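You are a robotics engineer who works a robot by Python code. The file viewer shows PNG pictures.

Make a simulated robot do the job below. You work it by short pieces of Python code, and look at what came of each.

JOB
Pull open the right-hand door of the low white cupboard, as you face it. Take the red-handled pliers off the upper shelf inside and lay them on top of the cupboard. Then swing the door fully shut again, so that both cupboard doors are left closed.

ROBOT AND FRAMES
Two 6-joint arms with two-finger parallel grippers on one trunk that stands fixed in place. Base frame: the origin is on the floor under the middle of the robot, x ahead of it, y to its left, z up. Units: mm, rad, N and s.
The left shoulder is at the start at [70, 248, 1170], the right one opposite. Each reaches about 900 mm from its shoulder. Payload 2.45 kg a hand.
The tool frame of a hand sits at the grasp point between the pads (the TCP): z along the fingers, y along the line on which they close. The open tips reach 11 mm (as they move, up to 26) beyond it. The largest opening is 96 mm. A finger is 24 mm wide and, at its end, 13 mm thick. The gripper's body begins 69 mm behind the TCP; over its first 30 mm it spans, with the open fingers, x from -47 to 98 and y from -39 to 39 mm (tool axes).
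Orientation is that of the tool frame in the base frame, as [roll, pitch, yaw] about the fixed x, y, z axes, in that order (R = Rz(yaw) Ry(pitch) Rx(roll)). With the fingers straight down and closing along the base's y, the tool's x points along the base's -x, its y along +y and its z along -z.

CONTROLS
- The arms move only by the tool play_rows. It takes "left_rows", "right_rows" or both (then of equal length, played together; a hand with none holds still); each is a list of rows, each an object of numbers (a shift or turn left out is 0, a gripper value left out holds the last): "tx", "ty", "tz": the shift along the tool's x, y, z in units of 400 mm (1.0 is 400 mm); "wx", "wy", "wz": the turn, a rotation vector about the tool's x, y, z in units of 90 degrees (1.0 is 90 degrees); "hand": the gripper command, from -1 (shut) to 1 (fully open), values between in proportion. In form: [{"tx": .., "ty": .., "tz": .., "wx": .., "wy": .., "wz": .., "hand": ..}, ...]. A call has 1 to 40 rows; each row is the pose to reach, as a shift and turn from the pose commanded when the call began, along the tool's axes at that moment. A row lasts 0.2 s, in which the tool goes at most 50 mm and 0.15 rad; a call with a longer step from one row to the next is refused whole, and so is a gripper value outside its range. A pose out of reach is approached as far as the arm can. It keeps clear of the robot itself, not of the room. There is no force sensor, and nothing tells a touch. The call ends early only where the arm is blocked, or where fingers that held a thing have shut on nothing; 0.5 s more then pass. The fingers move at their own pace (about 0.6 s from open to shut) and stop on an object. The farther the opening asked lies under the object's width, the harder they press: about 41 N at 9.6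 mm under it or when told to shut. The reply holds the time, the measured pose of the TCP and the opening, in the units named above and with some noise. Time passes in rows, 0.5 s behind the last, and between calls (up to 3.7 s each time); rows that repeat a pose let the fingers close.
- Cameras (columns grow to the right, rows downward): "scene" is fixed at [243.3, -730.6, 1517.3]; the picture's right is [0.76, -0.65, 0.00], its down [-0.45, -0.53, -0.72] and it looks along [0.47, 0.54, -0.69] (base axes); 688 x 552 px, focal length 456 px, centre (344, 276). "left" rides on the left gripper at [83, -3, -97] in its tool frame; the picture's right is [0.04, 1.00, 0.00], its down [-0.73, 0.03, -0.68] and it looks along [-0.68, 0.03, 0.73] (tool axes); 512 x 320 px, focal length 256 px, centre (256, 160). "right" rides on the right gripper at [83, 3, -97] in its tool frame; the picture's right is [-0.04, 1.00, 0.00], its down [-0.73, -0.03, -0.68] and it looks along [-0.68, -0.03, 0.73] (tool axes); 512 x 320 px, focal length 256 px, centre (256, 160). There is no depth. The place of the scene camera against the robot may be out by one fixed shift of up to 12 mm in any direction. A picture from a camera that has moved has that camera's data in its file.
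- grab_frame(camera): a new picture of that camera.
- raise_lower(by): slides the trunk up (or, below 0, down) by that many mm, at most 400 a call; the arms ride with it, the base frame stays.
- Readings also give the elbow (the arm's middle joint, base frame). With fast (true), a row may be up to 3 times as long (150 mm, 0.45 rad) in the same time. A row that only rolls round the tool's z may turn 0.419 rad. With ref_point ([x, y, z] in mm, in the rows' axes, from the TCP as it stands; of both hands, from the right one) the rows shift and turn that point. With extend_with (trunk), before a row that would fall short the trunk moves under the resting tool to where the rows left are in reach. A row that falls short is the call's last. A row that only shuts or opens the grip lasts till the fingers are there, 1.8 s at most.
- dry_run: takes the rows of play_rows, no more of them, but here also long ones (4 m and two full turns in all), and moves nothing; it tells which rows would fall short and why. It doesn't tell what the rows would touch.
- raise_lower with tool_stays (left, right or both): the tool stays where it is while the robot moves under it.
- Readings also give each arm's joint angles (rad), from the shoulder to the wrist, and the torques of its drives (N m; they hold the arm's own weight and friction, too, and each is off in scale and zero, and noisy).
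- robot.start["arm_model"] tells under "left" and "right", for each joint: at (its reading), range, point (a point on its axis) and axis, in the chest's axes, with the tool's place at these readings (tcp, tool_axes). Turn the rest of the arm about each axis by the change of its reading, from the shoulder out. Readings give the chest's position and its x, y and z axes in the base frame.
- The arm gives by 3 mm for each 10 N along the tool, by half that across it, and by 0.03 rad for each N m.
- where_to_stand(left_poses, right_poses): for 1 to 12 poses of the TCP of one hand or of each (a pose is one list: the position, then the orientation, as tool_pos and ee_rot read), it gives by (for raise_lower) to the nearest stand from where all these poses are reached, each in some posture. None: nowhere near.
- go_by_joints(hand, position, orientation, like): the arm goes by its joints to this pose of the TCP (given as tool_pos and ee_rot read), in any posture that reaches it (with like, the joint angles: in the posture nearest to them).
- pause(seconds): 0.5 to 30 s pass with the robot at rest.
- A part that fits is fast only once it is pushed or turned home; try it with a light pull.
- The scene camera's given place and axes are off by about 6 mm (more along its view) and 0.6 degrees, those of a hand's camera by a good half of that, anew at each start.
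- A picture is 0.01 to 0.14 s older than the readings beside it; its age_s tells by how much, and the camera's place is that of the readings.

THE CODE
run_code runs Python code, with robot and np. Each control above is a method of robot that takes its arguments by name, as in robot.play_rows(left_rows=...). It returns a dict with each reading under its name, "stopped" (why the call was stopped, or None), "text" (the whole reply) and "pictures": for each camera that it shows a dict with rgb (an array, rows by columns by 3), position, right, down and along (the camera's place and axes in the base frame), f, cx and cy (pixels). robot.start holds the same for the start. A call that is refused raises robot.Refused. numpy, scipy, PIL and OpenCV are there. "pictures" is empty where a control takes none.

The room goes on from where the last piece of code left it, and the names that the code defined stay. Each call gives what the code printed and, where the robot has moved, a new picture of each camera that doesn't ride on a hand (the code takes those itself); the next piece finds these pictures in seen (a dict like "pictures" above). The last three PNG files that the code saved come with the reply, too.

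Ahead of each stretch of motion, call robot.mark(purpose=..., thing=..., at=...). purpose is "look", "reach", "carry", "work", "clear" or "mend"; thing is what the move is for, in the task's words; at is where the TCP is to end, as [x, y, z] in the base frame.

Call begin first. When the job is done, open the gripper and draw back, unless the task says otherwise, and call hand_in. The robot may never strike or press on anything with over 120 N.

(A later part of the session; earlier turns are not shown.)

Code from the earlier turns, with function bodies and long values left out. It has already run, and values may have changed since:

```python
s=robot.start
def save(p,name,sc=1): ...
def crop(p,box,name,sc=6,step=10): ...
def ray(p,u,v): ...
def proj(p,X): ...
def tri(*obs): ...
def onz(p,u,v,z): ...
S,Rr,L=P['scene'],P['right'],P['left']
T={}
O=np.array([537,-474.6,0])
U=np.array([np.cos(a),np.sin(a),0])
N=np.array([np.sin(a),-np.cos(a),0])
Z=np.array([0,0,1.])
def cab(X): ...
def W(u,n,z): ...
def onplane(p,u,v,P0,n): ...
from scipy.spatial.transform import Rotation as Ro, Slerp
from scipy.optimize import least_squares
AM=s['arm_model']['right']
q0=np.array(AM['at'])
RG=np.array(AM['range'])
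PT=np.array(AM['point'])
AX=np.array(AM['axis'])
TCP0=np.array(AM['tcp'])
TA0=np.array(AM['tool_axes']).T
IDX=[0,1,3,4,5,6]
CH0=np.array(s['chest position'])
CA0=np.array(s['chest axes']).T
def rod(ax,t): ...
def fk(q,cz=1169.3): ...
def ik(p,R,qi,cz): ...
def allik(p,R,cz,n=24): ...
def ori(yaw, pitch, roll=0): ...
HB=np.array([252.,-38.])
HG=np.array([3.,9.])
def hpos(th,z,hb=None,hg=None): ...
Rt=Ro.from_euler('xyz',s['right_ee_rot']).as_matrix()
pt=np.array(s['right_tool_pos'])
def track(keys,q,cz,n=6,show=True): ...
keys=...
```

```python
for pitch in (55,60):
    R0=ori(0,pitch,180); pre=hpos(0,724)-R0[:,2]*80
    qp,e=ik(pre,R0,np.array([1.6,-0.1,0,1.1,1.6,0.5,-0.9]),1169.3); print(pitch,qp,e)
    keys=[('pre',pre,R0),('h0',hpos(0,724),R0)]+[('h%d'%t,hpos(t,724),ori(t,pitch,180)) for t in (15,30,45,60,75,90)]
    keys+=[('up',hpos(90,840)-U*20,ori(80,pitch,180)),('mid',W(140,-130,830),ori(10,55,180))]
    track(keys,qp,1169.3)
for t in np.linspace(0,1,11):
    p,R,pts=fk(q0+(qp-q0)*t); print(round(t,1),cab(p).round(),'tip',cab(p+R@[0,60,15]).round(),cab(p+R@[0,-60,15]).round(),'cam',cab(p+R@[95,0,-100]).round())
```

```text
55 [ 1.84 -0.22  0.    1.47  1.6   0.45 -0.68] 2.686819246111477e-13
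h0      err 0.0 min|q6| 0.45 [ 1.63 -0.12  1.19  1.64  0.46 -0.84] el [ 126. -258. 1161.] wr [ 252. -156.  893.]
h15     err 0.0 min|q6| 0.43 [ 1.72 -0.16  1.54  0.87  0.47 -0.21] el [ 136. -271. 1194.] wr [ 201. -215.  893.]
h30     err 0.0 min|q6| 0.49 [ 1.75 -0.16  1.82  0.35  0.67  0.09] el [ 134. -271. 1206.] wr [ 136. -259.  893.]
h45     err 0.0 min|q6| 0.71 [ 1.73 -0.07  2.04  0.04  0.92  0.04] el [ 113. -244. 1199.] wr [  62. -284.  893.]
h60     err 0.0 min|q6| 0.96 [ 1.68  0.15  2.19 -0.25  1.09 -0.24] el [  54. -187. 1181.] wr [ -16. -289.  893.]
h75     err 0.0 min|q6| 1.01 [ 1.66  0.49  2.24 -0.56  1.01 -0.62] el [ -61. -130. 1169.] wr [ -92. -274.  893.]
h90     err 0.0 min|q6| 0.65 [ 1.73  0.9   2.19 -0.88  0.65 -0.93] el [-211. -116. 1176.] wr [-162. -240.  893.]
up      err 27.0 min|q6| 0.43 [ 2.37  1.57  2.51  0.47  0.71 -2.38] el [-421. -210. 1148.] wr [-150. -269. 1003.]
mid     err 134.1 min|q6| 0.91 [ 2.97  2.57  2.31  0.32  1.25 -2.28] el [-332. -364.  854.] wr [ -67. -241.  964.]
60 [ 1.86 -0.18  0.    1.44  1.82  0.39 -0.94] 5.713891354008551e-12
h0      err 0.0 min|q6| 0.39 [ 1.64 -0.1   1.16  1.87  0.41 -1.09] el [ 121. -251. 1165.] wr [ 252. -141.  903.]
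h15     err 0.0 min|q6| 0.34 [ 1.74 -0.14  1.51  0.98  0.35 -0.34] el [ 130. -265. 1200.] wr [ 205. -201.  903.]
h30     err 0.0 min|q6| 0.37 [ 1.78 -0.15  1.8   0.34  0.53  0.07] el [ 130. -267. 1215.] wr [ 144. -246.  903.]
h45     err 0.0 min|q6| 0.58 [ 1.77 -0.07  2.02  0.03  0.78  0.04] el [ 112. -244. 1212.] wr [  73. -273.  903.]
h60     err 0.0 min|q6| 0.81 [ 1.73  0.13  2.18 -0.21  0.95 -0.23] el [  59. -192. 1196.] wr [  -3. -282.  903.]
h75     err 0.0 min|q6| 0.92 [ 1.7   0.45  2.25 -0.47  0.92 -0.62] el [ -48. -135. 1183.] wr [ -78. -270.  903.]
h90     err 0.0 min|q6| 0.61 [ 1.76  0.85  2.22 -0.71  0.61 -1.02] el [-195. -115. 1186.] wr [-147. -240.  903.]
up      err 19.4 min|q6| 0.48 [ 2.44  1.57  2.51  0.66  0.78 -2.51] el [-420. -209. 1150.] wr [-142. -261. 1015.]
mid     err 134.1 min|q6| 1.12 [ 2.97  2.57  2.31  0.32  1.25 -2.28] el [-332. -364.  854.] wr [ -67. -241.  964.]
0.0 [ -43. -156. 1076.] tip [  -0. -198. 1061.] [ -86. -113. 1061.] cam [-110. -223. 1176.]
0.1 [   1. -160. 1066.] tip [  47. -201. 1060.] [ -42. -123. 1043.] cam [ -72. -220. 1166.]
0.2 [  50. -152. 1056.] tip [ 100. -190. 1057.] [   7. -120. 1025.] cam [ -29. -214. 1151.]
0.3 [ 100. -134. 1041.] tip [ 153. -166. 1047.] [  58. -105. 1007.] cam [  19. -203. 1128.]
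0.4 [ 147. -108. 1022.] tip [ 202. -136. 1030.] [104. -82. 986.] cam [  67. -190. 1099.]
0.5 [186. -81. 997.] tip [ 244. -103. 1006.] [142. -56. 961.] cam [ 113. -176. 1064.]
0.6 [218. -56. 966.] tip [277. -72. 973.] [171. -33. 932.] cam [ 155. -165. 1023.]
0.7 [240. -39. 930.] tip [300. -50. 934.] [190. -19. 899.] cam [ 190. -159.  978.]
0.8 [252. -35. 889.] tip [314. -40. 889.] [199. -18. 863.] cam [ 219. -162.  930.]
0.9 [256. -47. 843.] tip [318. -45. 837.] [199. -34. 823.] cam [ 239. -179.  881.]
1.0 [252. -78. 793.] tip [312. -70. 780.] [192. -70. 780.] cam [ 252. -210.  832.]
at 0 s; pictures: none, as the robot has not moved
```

```python
def eul(R): return Ro.from_matrix(R).as_euler('xyz').tolist()
def pose(r): return np.array(r['right_tool_pos']),Ro.from_euler('xyz',r['right_ee_rot']).as_matrix()
def rep(r):
    p,R=pose(r); print('t',r['time_s'],'stopped',r['stopped'],'tcp',p,'cab',cab(p),'gap',r['right_finger_gap'],'q',r['right_joint angles'],'tq',r['right_joint torques'],'chest',r['chest position'])
def grab(c):
    global last
    r=robot.grab_frame(camera=c); return r['pictures'][c]
PITCH=58
R0=ori(0,PITCH,180); pre=hpos(0,724)-R0[:,2]*95
qp,e=ik(pre,R0,qp,1169.3); print(qp,e)
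robot.mark(purpose='reach',thing='handle of the right-hand cupboard door',at=hpos(0,724).tolist())
r=robot.go_by_joints(hand='right',position=pre.tolist(),orientation=eul(R0),like=qp.tolist())
rep(r); print(r['text'])
cmd=(pre.copy(),R0.copy())
R1=grab('right'); save(R1,'a.png',2)
```

```text
[ 1.89 -0.22  0.    1.49  1.73  0.4  -0.81] 2.806641709978477e-11
t 4.0 stopped None tcp [ 653.7 -234.1  804.2] cab [252.81 -86.88 804.2 ] gap 96.2 q [1.906, -0.216, 0.0, 1.522, 1.698, 0.393, -0.773] tq [23.14, 1.15, -0.08, -4.1, -0.09, 0.56, -0.04] chest [5.4, 0.5, 1169.7]
time_s: 4.0
left_tool_pos: [680.5, 247.6, 1047.8]
left_ee_rot: [3.141, -0.002, -3.14]
left_finger_gap: 96.1
left_joint angles: [2.234, 0.0, 0.0, 1.152, 0.0, -1.079, 0.0]
left_joint torques: [19.65, 0.8, -0.03, -7.6, 0.15, 0.31, -0.1]
left_elbow: [383.4, 249.8, 1378.4]
right_tool_pos: [653.7, -234.1, 804.2]
right_ee_rot: [3.141, 0.555, 2.36]
right_finger_gap: 96.2
right_joint angles: [1.906, -0.216, 0.0, 1.522, 1.698, 0.393, -0.773]
right_joint torques: [23.14, 1.15, -0.08, -4.1, -0.09, 0.56, -0.04]
right_elbow: [428.7, -166.1, 1261.2]
trunk travel left (down, up): [-654.0, 186.0]
chest position: [5.4, 0.5, 1169.7]
chest axes: [[1.0, 0.0, -0.0049], [0.0, 1.0, -0.0004], [0.0049, 0.0004, 1.0]]
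at 4 s; pictures: scene, a.png
```

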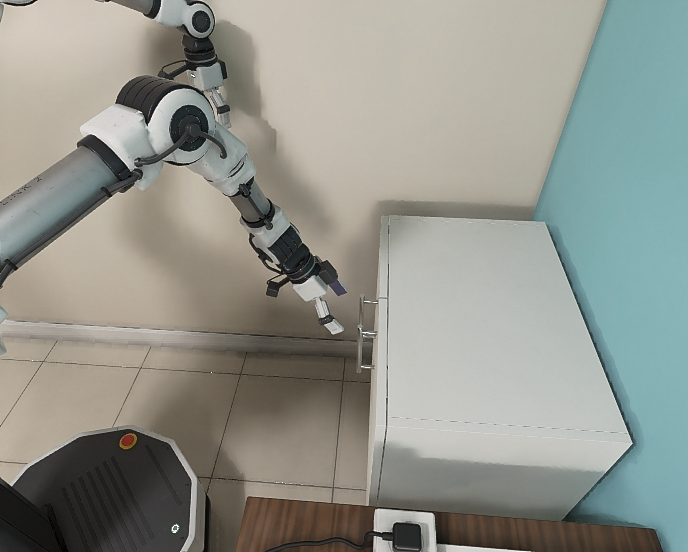

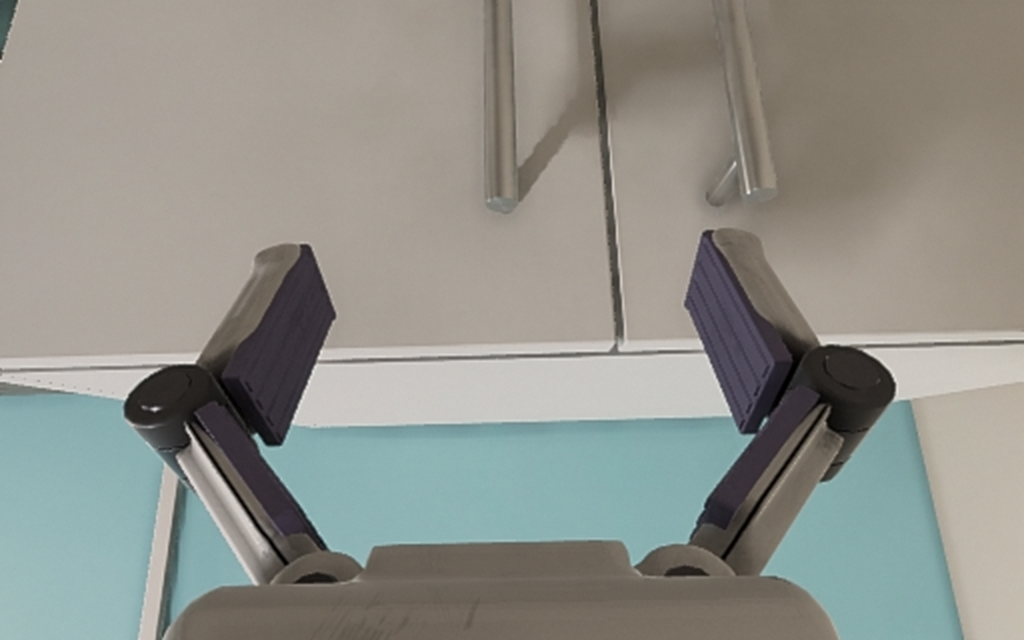

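```python
crop(R1,(225,70,405,190),'a.png',6)
for k in ['hR_top','hL_top','split_outer','split_inner','hL_post_top_base']: print(k,proj(R1,T[k]))
S1=seen['scene']; crop(S1,(250,230,400,380),'b.png',6)
p,R=pose(r)
for pt_ in ([12,48,8],[-12,48,8],[12,-48,8],[-12,-48,8],[12,-58,9],[-12,-58,9]): print(pt_,proj(S1,p+R@pt_))
```

```text
hR_top [254.97  92.49]
hL_top [384.3   87.41]
split_outer [312.28 164.74]
split_inner [309.32 169.64]
hL_post_top_base [361.65  91.32]
[12, 48, 8] [336.63 294.79]
[-12, 48, 8] [345.91 291.25]
[12, -48, 8] [332.82 328.73]
[-12, -48, 8] [342.76 325.28]
[12, -58, 9] [332.66 332.83]
[-12, -58, 9] [342.67 329.41]
at 4 s; pictures: a.png, b.png
```

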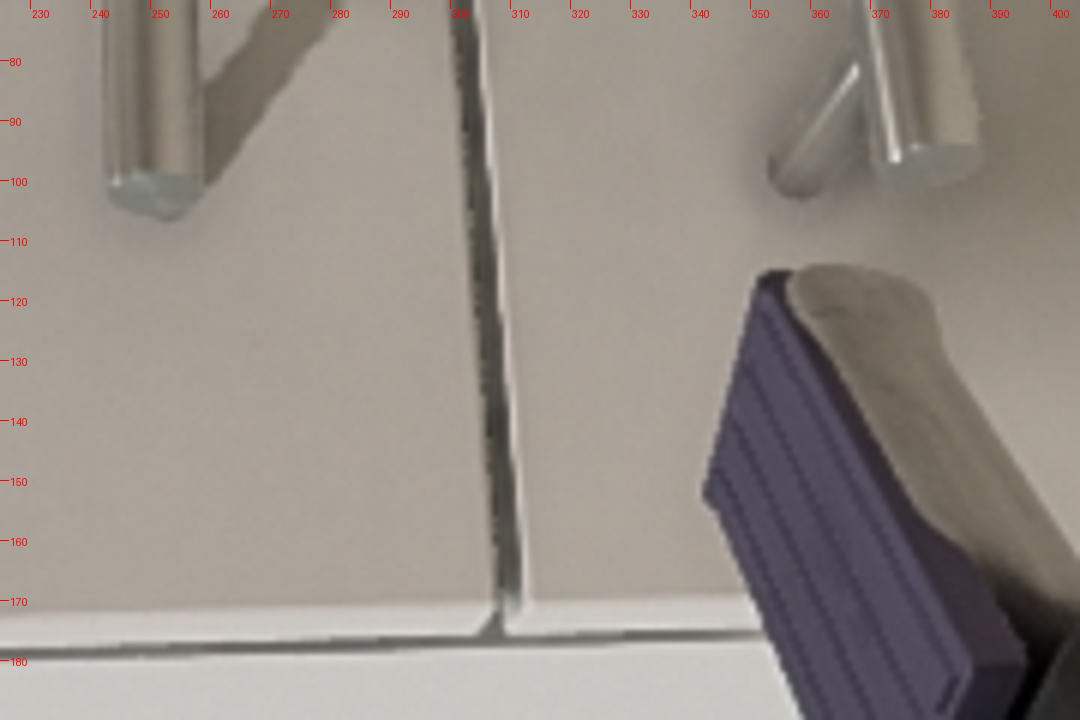

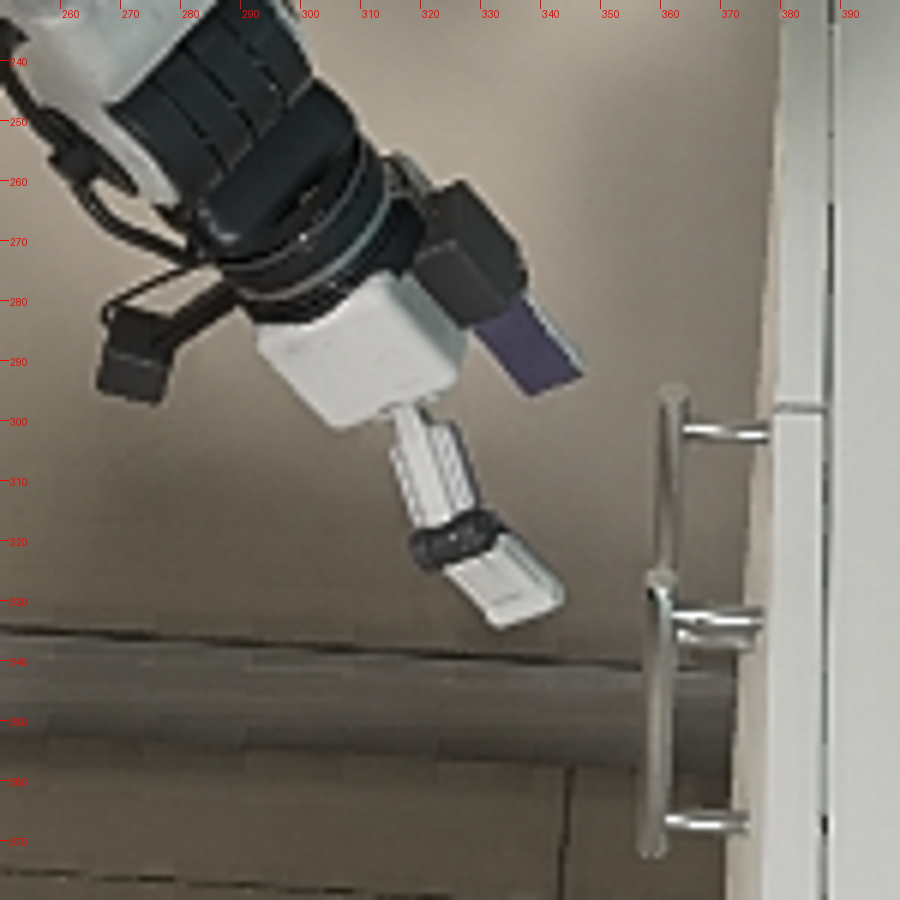

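```python
o1={'hR_top':(250.7,102),'hL_top':(379.5,97.3),'split_outer':(309.7,170.3),'split_inner':(306.7,176.3),'hL_post_top_base':(358,98.5)}
for k,uv in o1.items():
    a,b=pts[k] if isinstance(pts,dict) else (None,None)
obs={'split_outer':((379,297.7),(321.5,184.3)),'split_inner':((387.8,298),(314.8,188.6)),'hR_top':((360,326.5),(318.5,149.8)),'hL_top':((362.5,295.5),(343.5,171)),'hL_post_top_base':((378.3,302),(328.5,173.4))}
for k,(a,b) in obs.items():
    X,e=tri((S,*a),(Rr,*b),(R1,*o1[k])); X2,e2=tri((S,a[0]-0.8,a[1]-1.2),(R1,*o1[k])); X3,e3=tri((Rr,*b),(R1,*o1[k]))
    print(k,cab(X),np.round(e,1),'| S+R1',cab(X2),np.round(e2,1),'| R+R1',cab(X3),np.round(e3,1))
# door's right edge in the hand picture
for uv in [(17/2,0),(0,58/2)]: print(cab(onplane(R1,*uv,W(0,-1,0),N)))
print(cab(onz(S,376-.8,425.2-1.2,795)),cab(onz(S,381.3-.8,215.8-1.2,795)))
```

```text
split_outer [294.88  -0.92 795.78] [0.9 1.1 1.1] | S+R1 [295.5   -2.03 797.36] [0.5 0.5] | R+R1 [294.56  -2.2  796.45] [0.8 0.8]
split_inner [294.98  17.87 796.52] [1.2 1.5 1.6] | S+R1 [295.67  16.98 798.21] [0.1 0.1] | R+R1 [294.62  16.2  797.39] [1.2 1.2]
hR_top [248.36 -38.95 751.15] [0.9 2.  1.8] | S+R1 [249.25 -39.98 753.42] [0.1 0.1] | R+R1 [248.2  -40.19 752.08] [1.7 1.7]
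hL_top [342.51 -37.78 750.53] [1.4 1.7 1.6] | S+R1 [342.8  -38.63 752.66] [0.2 0.2] | R+R1 [341.25 -39.96 752.39] [1.2 1.2]
hL_post_top_base [342.66  -0.08 730.91] [1.2 1.6 1.4] | S+R1 [342.89  -1.13 733.12] [0.3 0.3] | R+R1 [341.57  -2.21 732.66] [1. 1.]
[ -6.92  -1.   603.69]
[ -6.86  -1.   640.68]
[ -1.32  -1.87 795.  ] [597.25  -0.98 795.  ]
at 4 s; pictures: none, as the robot has not moved
```

```python
HB=np.array([249.,-39.5]); HG=np.array([0.,8.]); ZH=724
def mkrows(poses,base=None):
    p0,Rb=cmd if base is None else base; rows=[]
    for p,R,h in poses:
        t=Rb.T@(p-p0)/400; w=Ro.from_matrix(Rb.T@R).as_rotvec()/(np.pi/2)
        d=dict(tx=t[0],ty=t[1],tz=t[2],wx=w[0],wy=w[1],wz=w[2])
        if h is not None: d['hand']=h
        rows.append({k:float(v) for k,v in d.items()})
    return rows
def play(poses,**kw):
    global cmd,r
    r=robot.play_rows(right_rows=mkrows(poses),**kw)
    cmd=(poses[-1][0].copy(),poses[-1][1].copy()); rep(r)
    p,R=pose(r); print('  dev cab',cab(p)-cab(cmd[0]),'rot',Ro.from_matrix(cmd[1].T@R).as_rotvec().round(3).tolist())
    return r
def gap2h(g): return g/48-1
def ease(n): t=np.linspace(0,1,n+1)[1:]; return (1-np.cos(np.pi*t))/2
g=hpos(0,ZH)
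poses=[(cmd[0]+(g-cmd[0])*t,R0,gap2h(96-56*min(1,t*1.2))) for t in ease(6)]+[(g,R0,-1)]
robot.mark(purpose='reach',thing='handle of the right-hand cupboard door',at=g.tolist())
play(poses); R2=grab('right'); save(R2,'a.png',2)
S2=grab('scene'); crop(S2,(300,250,420,450),'b.png',5)
```

```text
t 6.2 stopped None tcp [ 684.5 -268.9  723.9] cab [249.86 -40.5  723.9 ] gap 11.7 q [1.662, -0.11, 0.0, 1.23, 1.693, 0.419, -0.888] tq [23.93, -0.5, 0.07, -5.07, -0.16, 0.51, -0.19] chest [5.6, 0.3, 1169.7]
  dev cab [ 0.86 -1.   -0.1 ] rot [0.0, -0.0, 0.003]
at 6 s; pictures: scene, a.png, b.png
```

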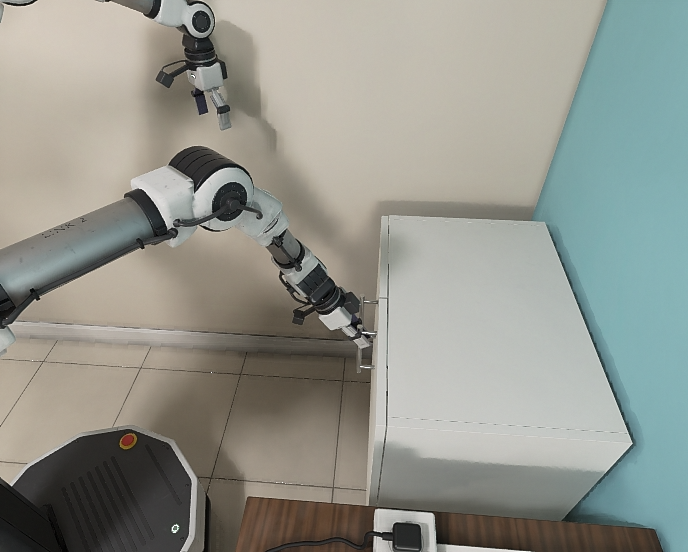

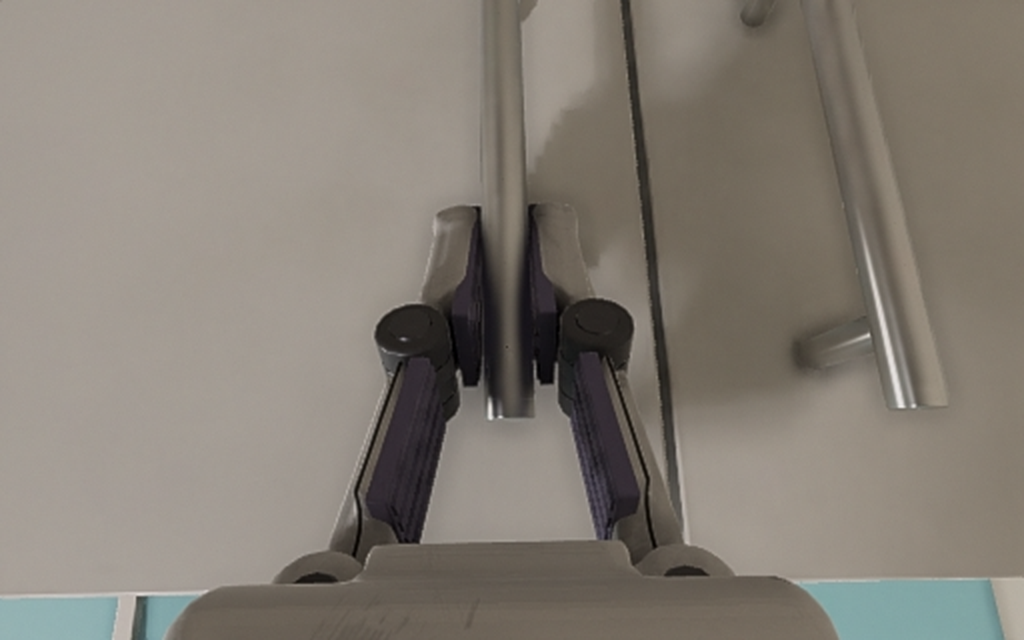

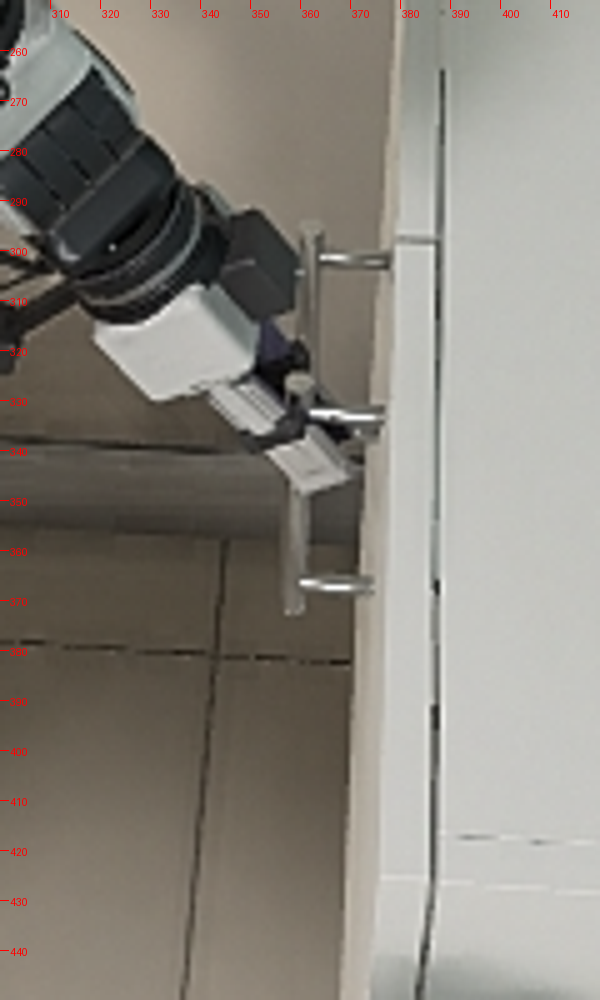

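```python
robot.mark(purpose='work',thing='right-hand door of the cupboard (pull open)',at=hpos(90,ZH).tolist())
poses=[(hpos(t,ZH),ori(t,PITCH,180),None) for t in 42*ease(12)]
play(poses); R3=grab('right'); save(R3,'a.png',2)
S3=grab('scene'); crop(S3,(260,290,420,460),'b.png',6)
```

```text
t 8.9 stopped None tcp [ 506.3 -221.4  724.9] cab [ 157.85 -200.34  724.9 ] gap 11.7 q [1.759, -0.098, 0.0, 2.023, 0.059, 0.827, 0.091] tq [22.3, 10.05, -0.12, 0.39, 4.22, 0.98, -0.12] chest [5.2, 4.0, 1168.5]
  dev cab [ 4.6  -6.42  0.9 ] rot [-0.017, -0.003, -0.004]
at 9 s; pictures: scene, a.png, b.png
```

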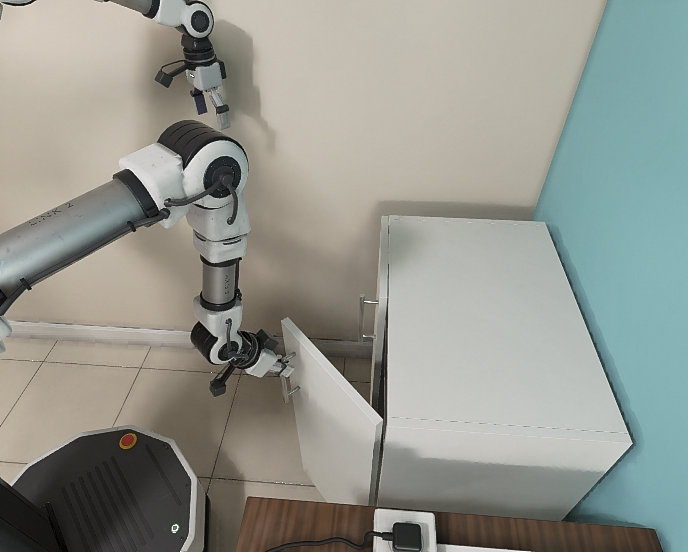

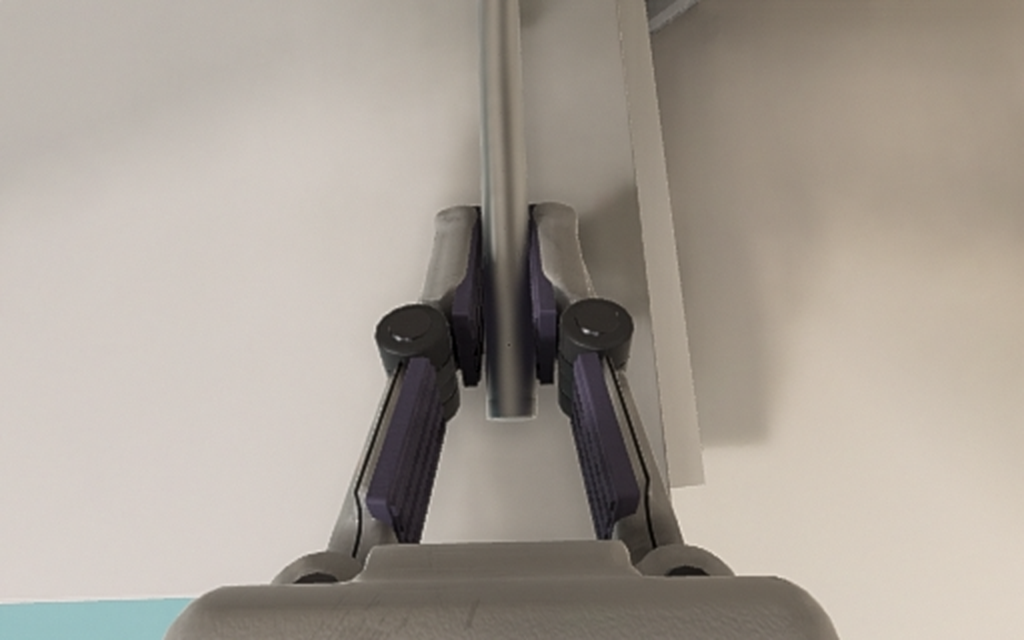

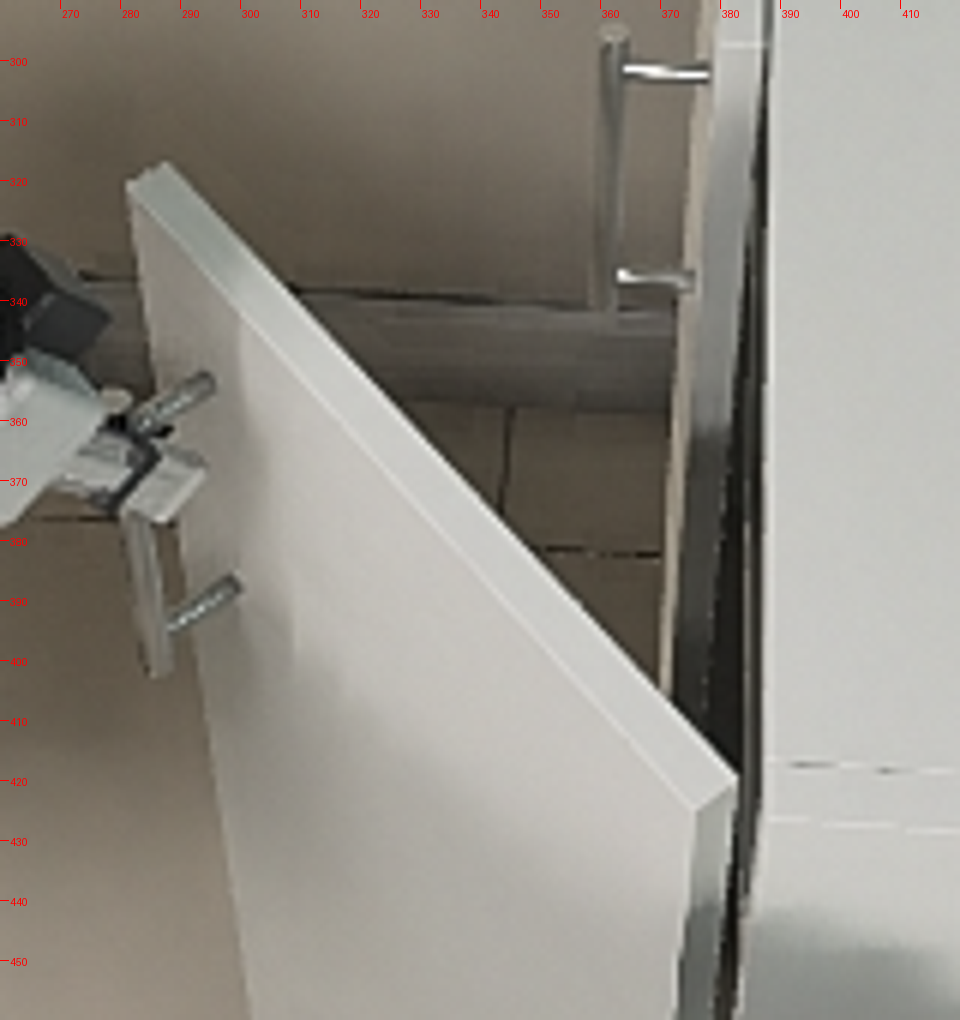

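```python
HG=np.array([-3.,-1.8])
poses=[(hpos(t,ZH),ori(t,PITCH,180),None) for t in 42+48*ease(11)]
robot.mark(purpose='work',thing='right-hand door of the cupboard (pull open)',at=poses[-1][0].tolist())
play(poses); R4=grab('right'); save(R4,'a.png',2)
S4=grab('scene'); save(S4,'b.png',2)
L4=grab('left'); save(L4,'c.png',1.5)
```

```text
t 11.7 stopped None tcp [ 325.9 -324.8  725.9] cab [ -42.68 -255.31  725.9 ] gap 11.7 q [1.728, 0.864, 0.0, 2.251, -0.749, 0.675, -1.028] tq [14.46, -2.08, 0.05, 1.12, -0.12, 1.29, -0.12] chest [3.8, -0.1, 1169.8]
  dev cab [-1.98 -1.51  1.9 ] rot [-0.007, -0.002, 0.001]
at 12 s; pictures: scene, a.png, b.png, c.png
```

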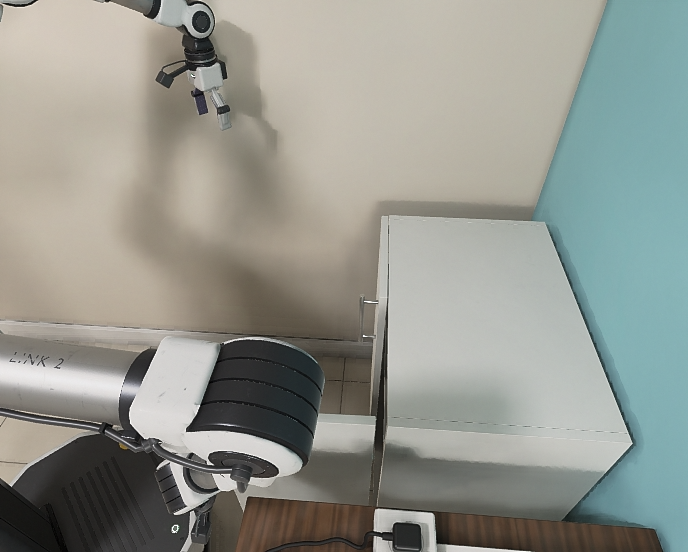

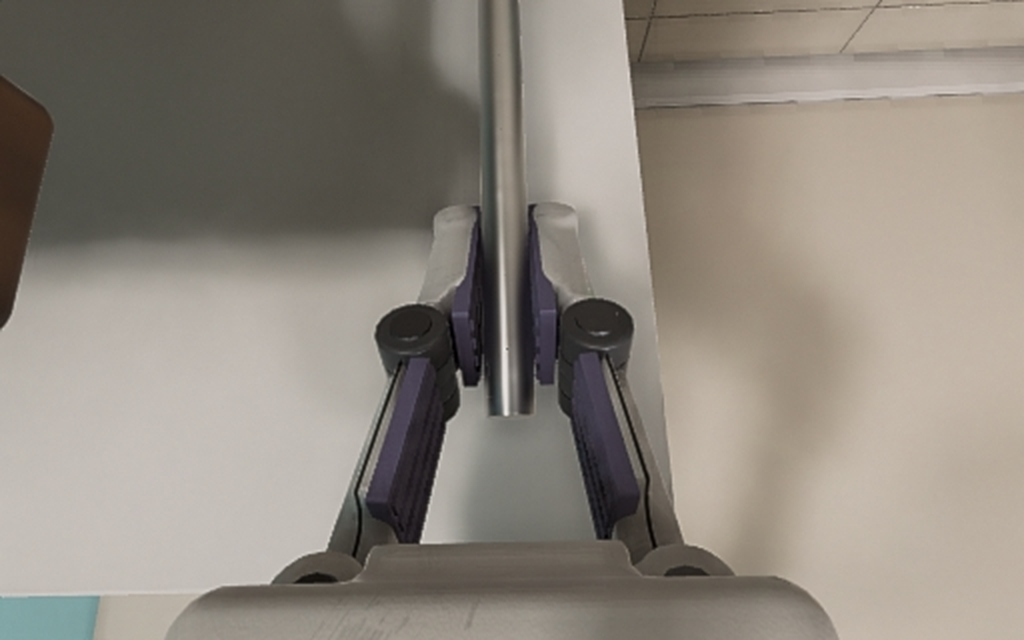

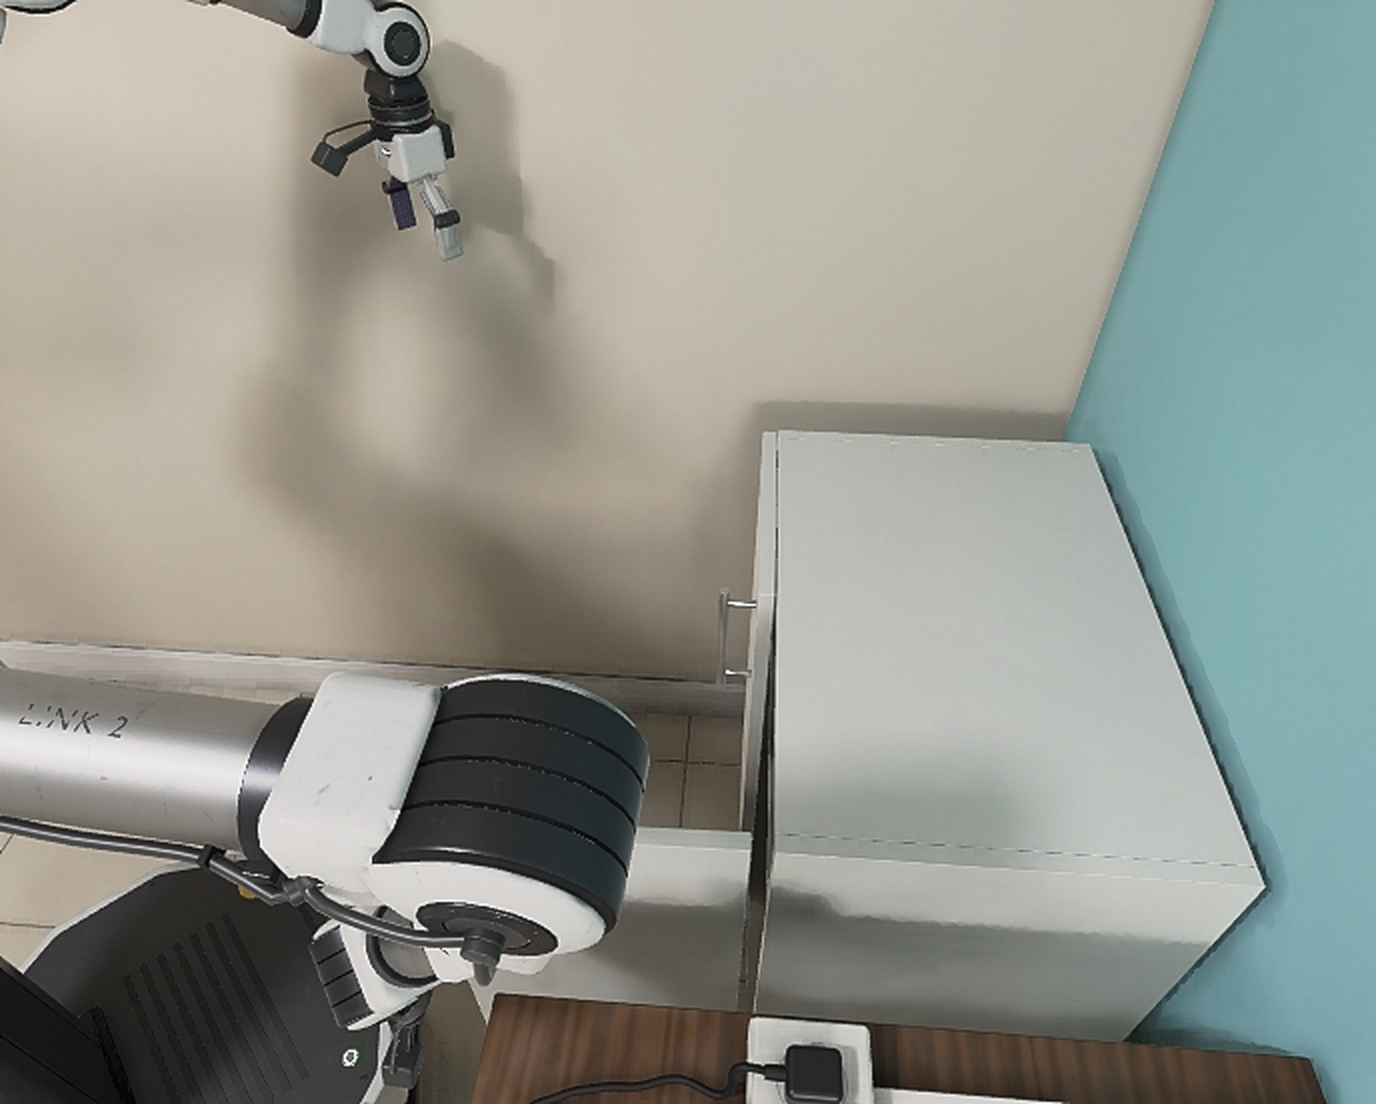

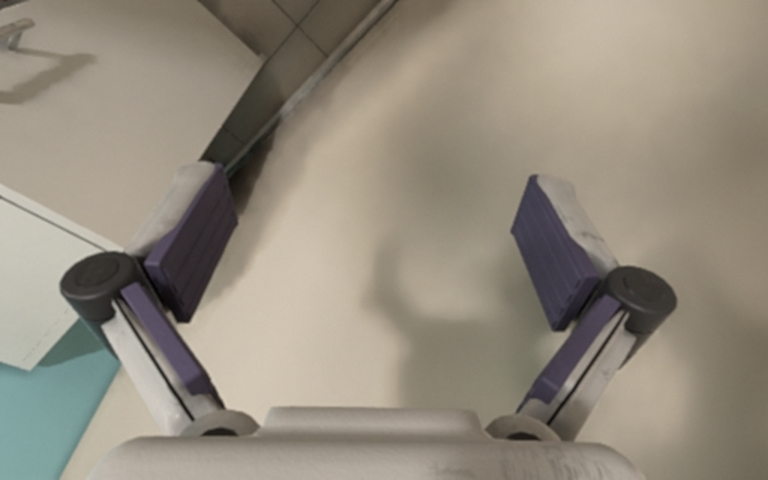

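```python
MC=np.c_[U,N,Z]
def cabs(X): return (np.asarray(X)-O)@MC
def sdbox(Pc,lo,hi):
    lo=np.array(lo,float);hi=np.array(hi,float);d=np.abs(Pc-(lo+hi)/2)-(hi-lo)/2
    return np.linalg.norm(np.maximum(d,0),axis=-1)+np.minimum(d.max(-1),0)
BOX={'table':([-900,-205,0],[-113,441,742]),'socket':([-215,0,740],[-125,85,825]),'top':([-3,17,779],[598,425,798]),'side':([-3,17,0],[16,425,797]),'ldoor':([297,-2,75],[597,17,797]),'lhandle':([337,-46,585],[349,0,752])}
def handpts(gap):
    L_=[]
    for sg in(1,-1):
        tip=11+15*(1-(gap/96)**2)
        for x in(-6,6):
            for z in (tip-7,tip-22): L_.append([x,sg*(gap/2+7),z,7.5])
        L_.append([0,sg*(gap/2+14),tip-48,16]); L_.append([0,sg*(gap/4+20),-52,15])
        for x in(-12,12): L_.append([x,sg*19,-89,23])
    L_+=[[-33,0,-95,19],[-38,0,-120,18],[90,0,-105,20],[60,0,-115,14],[0,0,-130,42],[0,0,-165,46],[0,0,-206,58]]
    return np.array(L_,float)
def clear(q,cz,gap,th,detail=False,skip=()):
    p,R,pt=fk(q,cz); H=handpts(gap); C=p+H[:,:3]@R.T; rad=H[:,3]
    fa=np.array([pt[5]+(pt[4]-pt[5])*t for t in(.25,.5,.75,1,1.2)]+[pt[3]]+[pt[1]+(pt[3]-pt[1])*t for t in(.5,.7,.85)])
    C=cabs(np.r_[C,fa]); rad=np.r_[rad,[48,45,48,60,65,72,55,55,65]]
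    D={k:sdbox(C,*b)-rad for k,b in BOX.items()}
    t=np.radians(th); d=C[:,:2]-HG
    Cd=np.c_[HG[0]+d[:,0]*np.cos(t)-d[:,1]*np.sin(t),HG[1]+d[:,0]*np.sin(t)+d[:,1]*np.cos(t),C[:,2]]
    D['door']=sdbox(Cd,[-3,-2,75],[295,17,797])-rad; D['handle']=sdbox(Cd,[244,-46,585],[256,0,752])-rad
    for k in skip: D.pop(k)
    if detail: return {k:int(v.min()) for k,v in D.items() if v.min()<60}
    return np.min(list(D.values()),axis=0)
from scipy.interpolate import CubicSpline,PchipInterpolator
def path(keys,vmax=40,wmax=0.125,ramp=3):
    # keys: u,n,z,yaw,pitch,roll,gap ; smooth curve, evenly paced with soft ends
    K=np.array(keys,float); d=np.maximum(np.linalg.norm(np.diff(K[:,:3],axis=0),axis=1)/vmax,np.radians(np.linalg.norm(np.diff(K[:,3:6],axis=0),axis=1))/wmax)
    tt=np.r_[0,np.cumsum(d)]; f=PchipInterpolator(tt,K); ts=np.linspace(0,tt[-1],400); F=f(ts)
    Rs=Ro.from_matrix([ori(*k[3:6]) for k in F])
    c=np.r_[0,np.cumsum(np.maximum(np.linalg.norm(np.diff(F[:,:3],axis=0),axis=1)/vmax,(Rs[:-1].inv()*Rs[1:]).magnitude()/wmax))]
    n=1
    while True:
        v=np.array([min(1,(i+1)/(ramp+.5),(n-i)/(ramp+.5)) for i in range(n)])
        if v.sum()>=c[-1]: break
        n+=1
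    G=f(np.interp(np.cumsum(v)/v.sum()*c[-1],c,ts))
    return [(W(*k[:3]),ori(*k[3:6]),float(np.clip(gap2h(k[6]),-1,1))) for k in G]
def check(poses,q,cz,th,gapmin=0):
    for i,(p,R,h) in enumerate(poses):
        qn,e=ik(p,R,q,cz); thi=th[i] if hasattr(th,'__len__') else th
        print(i,cab(p).round(),'e%.0f'%e,qn[IDX],'dq%.2f'%np.abs(qn-q).max(),clear(qn,cz,max(gapmin,48*((h if h is not None else -1)+1)),thi,True)); q=qn
    return q
qn=np.array(r['right_joint angles']); c0=cab(cmd[0]); print(c0)
keys=[[*c0,90,58,180,44],[-48,-250,775,88,66,180,44],[-30,-225,842,72,74,180,44],[40,-180,848,45,70,180,44],[115,-140,800,18,63,180,50],[155,-110,700,3,60,180,60]]
PP=path(keys); check(PP,qn,1169.5,90)
```

```text
[ -40.7 -253.8  724. ]
0 [ -43. -254.  734.] e0 [ 1.77  0.86  2.27 -0.66  0.64 -1.09] dq0.09 {'table': 41, 'door': 19, 'handle': 14}
1 [ -47. -252.  756.] e0 [ 1.88  0.93  2.34 -0.42  0.56 -1.32] dq0.24 {'table': 50, 'door': 22, 'handle': 12}
2 [ -47. -248.  787.] e0 [ 2.04  0.98  2.41 -0.    0.53 -1.65] dq0.42 {'door': 23, 'handle': 16}
3 [ -42. -239.  818.] e0 [ 2.18  0.96  2.46  0.31  0.55 -1.77] dq0.31 {'door': 17, 'handle': 42}
4 [ -34. -230.  838.] e0 [ 2.25  0.88  2.47  0.45  0.55 -1.7 ] dq0.14 {'door': 23}
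5 [ -23. -219.  844.] e0 [ 2.25  0.79  2.45  0.43  0.54 -1.49] dq0.21 {'door': 24}
6 [  -7. -208.  846.] e0 [ 2.24  0.68  2.43  0.34  0.53 -1.21] dq0.28 {'door': 24}
7 [  11. -196.  847.] e0 [ 2.22  0.56  2.39  0.26  0.52 -0.93] dq0.28 {'door': 25}
8 [  31. -185.  848.] e0 [ 2.2   0.45  2.36  0.21  0.52 -0.68] dq0.25 {'door': 26}
9 [  49. -175.  847.] e0 [ 2.18  0.35  2.32  0.2   0.53 -0.46] dq0.21 {'door': 27}
10 [  67. -166.  840.] e0 [ 2.14  0.24  2.27  0.21  0.54 -0.27] dq0.20 {'door': 30}
11 [  85. -157.  829.] e0 [ 2.1   0.15  2.2   0.25  0.55 -0.1 ] dq0.16 {'door': 38}
12 [ 103. -147.  813.] e0 [2.04 0.06 2.13 0.33 0.54 0.01] dq0.11 {'door': 45}
13 [ 121. -136.  792.] e0 [ 1.97 -0.01  2.02  0.47  0.52  0.06] dq0.13 {'door': 50}
14 [ 136. -125.  760.] e0 [ 1.87 -0.05  1.89  0.62  0.5   0.04] dq0.15 {}
15 [ 146. -117.  730.] e0 [ 1.79 -0.07  1.77  0.74  0.49  0.  ] dq0.12 {}
16 [ 152. -112.  710.] e0 [ 1.73 -0.08  1.69  0.82  0.48 -0.04] dq0.08 {}
17 [ 155. -110.  700.] e0 [ 1.7  -0.08  1.65  0.87  0.48 -0.06] dq0.04 {}
at 12 s; pictures: none, as the robot has not moved
```

```python
keys=[[*c0,90,58,180,44],[-48,-250,775,88,68,180,44],[-30,-212,842,72,76,180,44],[40,-172,848,45,70,180,44],[115,-138,800,18,63,180,50],[155,-110,700,3,60,180,60]]
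PP=[(cmd[0],cmd[1],gap2h(44))]+path(keys); check(PP,qn,1169.5,90)
d=robot.dry_run(right_rows=mkrows(PP)); print(d['text'])
```

```text
0 [ -41. -254.  724.] e0 [ 1.72  0.83  2.24 -0.75  0.69 -0.99] dq0.04 {'table': 34, 'door': 16, 'handle': 13}
1 [ -43. -254.  733.] e0 [ 1.77  0.85  2.27 -0.66  0.64 -1.08] dq0.09 {'table': 41, 'door': 18, 'handle': 14}
2 [ -46. -253.  751.] e0 [ 1.87  0.9   2.33 -0.43  0.58 -1.29] dq0.23 {'table': 49, 'door': 22, 'handle': 13}
3 [ -48. -249.  782.] e0 [ 2.02  0.93  2.4  -0.02  0.53 -1.61] dq0.41 {'door': 24, 'handle': 13}
4 [ -43. -235.  815.] e0 [ 2.17  0.92  2.44  0.35  0.53 -1.79] dq0.36 {'door': 18, 'handle': 38}
5 [ -35. -220.  836.] e0 [ 2.26  0.87  2.43  0.55  0.51 -1.8 ] dq0.21 {'door': 22}
6 [ -25. -206.  843.] e0 [ 2.27  0.79  2.41  0.57  0.49 -1.64] dq0.16 {'door': 24}
7 [  -9. -196.  846.] e0 [ 2.25  0.7   2.38  0.47  0.47 -1.36] dq0.28 {'door': 24}
8 [  10. -186.  847.] e0 [ 2.23  0.59  2.36  0.35  0.47 -1.04] dq0.31 {'door': 25}
9 [  29. -177.  848.] e0 [ 2.21  0.48  2.33  0.26  0.49 -0.76] dq0.29 {'door': 26}
10 [  47. -169.  847.] e0 [ 2.19  0.38  2.3   0.22  0.51 -0.52] dq0.24 {'door': 27}
11 [  65. -161.  841.] e0 [ 2.15  0.27  2.26  0.22  0.53 -0.31] dq0.21 {'door': 30}
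12 [  84. -153.  830.] e0 [ 2.1   0.17  2.2   0.25  0.54 -0.13] dq0.18 {'door': 37}
13 [ 102. -145.  814.] e0 [ 2.04  0.07  2.12  0.33  0.54 -0.01] dq0.12 {'door': 45}
14 [ 120. -135.  793.] e0 [ 1.97 -0.    2.02  0.46  0.52  0.05] dq0.13 {'door': 50}
15 [ 136. -125.  761.] e0 [ 1.88 -0.05  1.89  0.61  0.5   0.04] dq0.15 {}
16 [ 146. -117.  731.] e0 [ 1.79 -0.07  1.77  0.74  0.49  0.  ] dq0.12 {}
17 [ 152. -112.  710.] e0 [ 1.73 -0.08  1.69  0.82  0.48 -0.04] dq0.08 {}
18 [ 155. -110.  700.] e0 [ 1.7  -0.08  1.65  0.87  0.48 -0.06] dq0.04 {}
every row is in reach
at 12 s; pictures: scene
```

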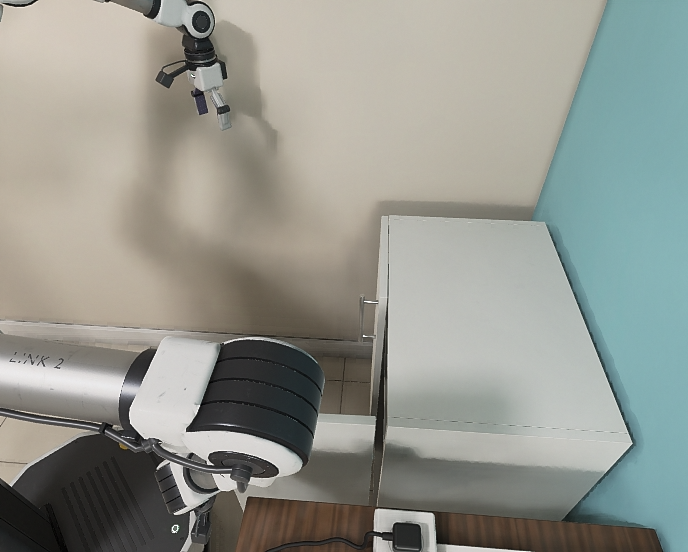

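```python
robot.mark(purpose='clear',thing='handle of the right-hand cupboard door',at=cmd[0].tolist())
play(PP[:1]); R5=grab('right'); save(R5,'a.png',2)
```

```text
t 13.2 stopped None tcp [ 329.1 -325.2  724.3] cab [ -40.71 -252.76  724.3 ] gap 44.1 q [1.726, 0.857, 0.0, 2.253, -0.744, 0.688, -1.031] tq [11.78, -3.2, 0.11, 3.09, -0.32, 0.54, -0.05] chest [4.2, -0.3, 1169.8]
  dev cab [-0.01  1.04  0.3 ] rot [0.003, -0.0, -0.001]
at 13 s; pictures: scene, a.png
```

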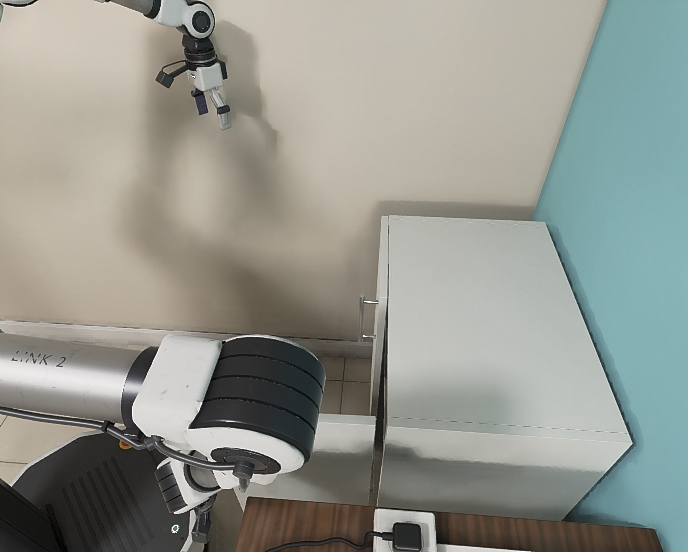

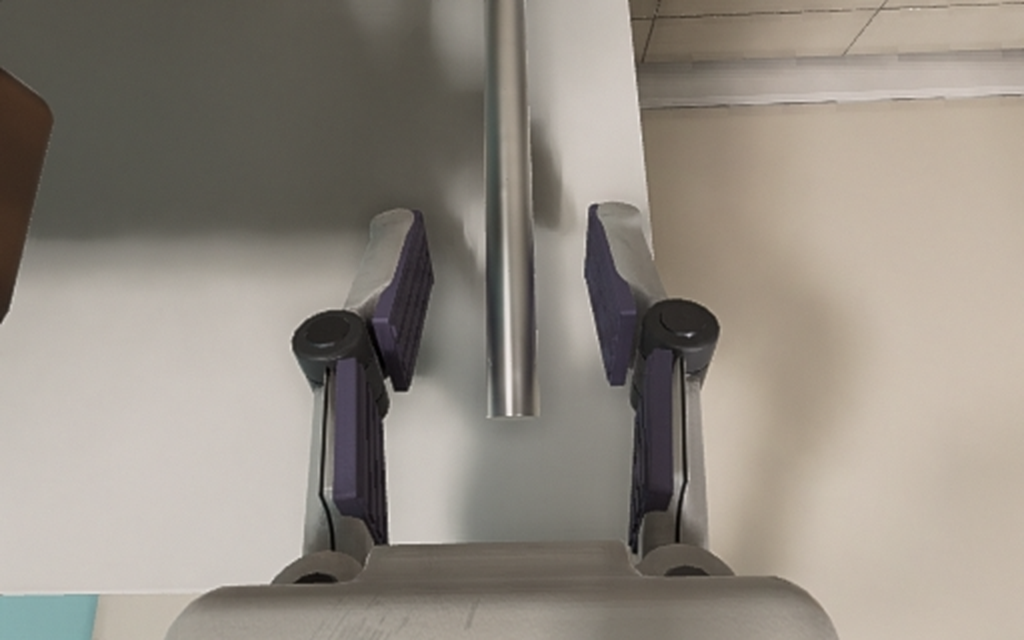

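```python
robot.mark(purpose='reach',thing='red-handled pliers',at=PP[-1][0].tolist())
play(PP[1:]); R6=grab('right'); save(R6,'a.png',2.5)
```

```text
t 18.0 stopped None tcp [ 568.8 -286.7  701.5] cab [ 155.64 -109.97  701.5 ] gap 59.3 q [1.716, -0.082, 0.0, 1.674, 0.857, 0.487, -0.049] tq [21.9, -0.4, -0.14, -1.88, -0.07, 0.77, -0.01] chest [5.0, -0.3, 1168.4]
  dev cab [0.64 0.03 1.5 ] rot [0.006, 0.003, 0.0]
at 18 s; pictures: scene, a.png
```

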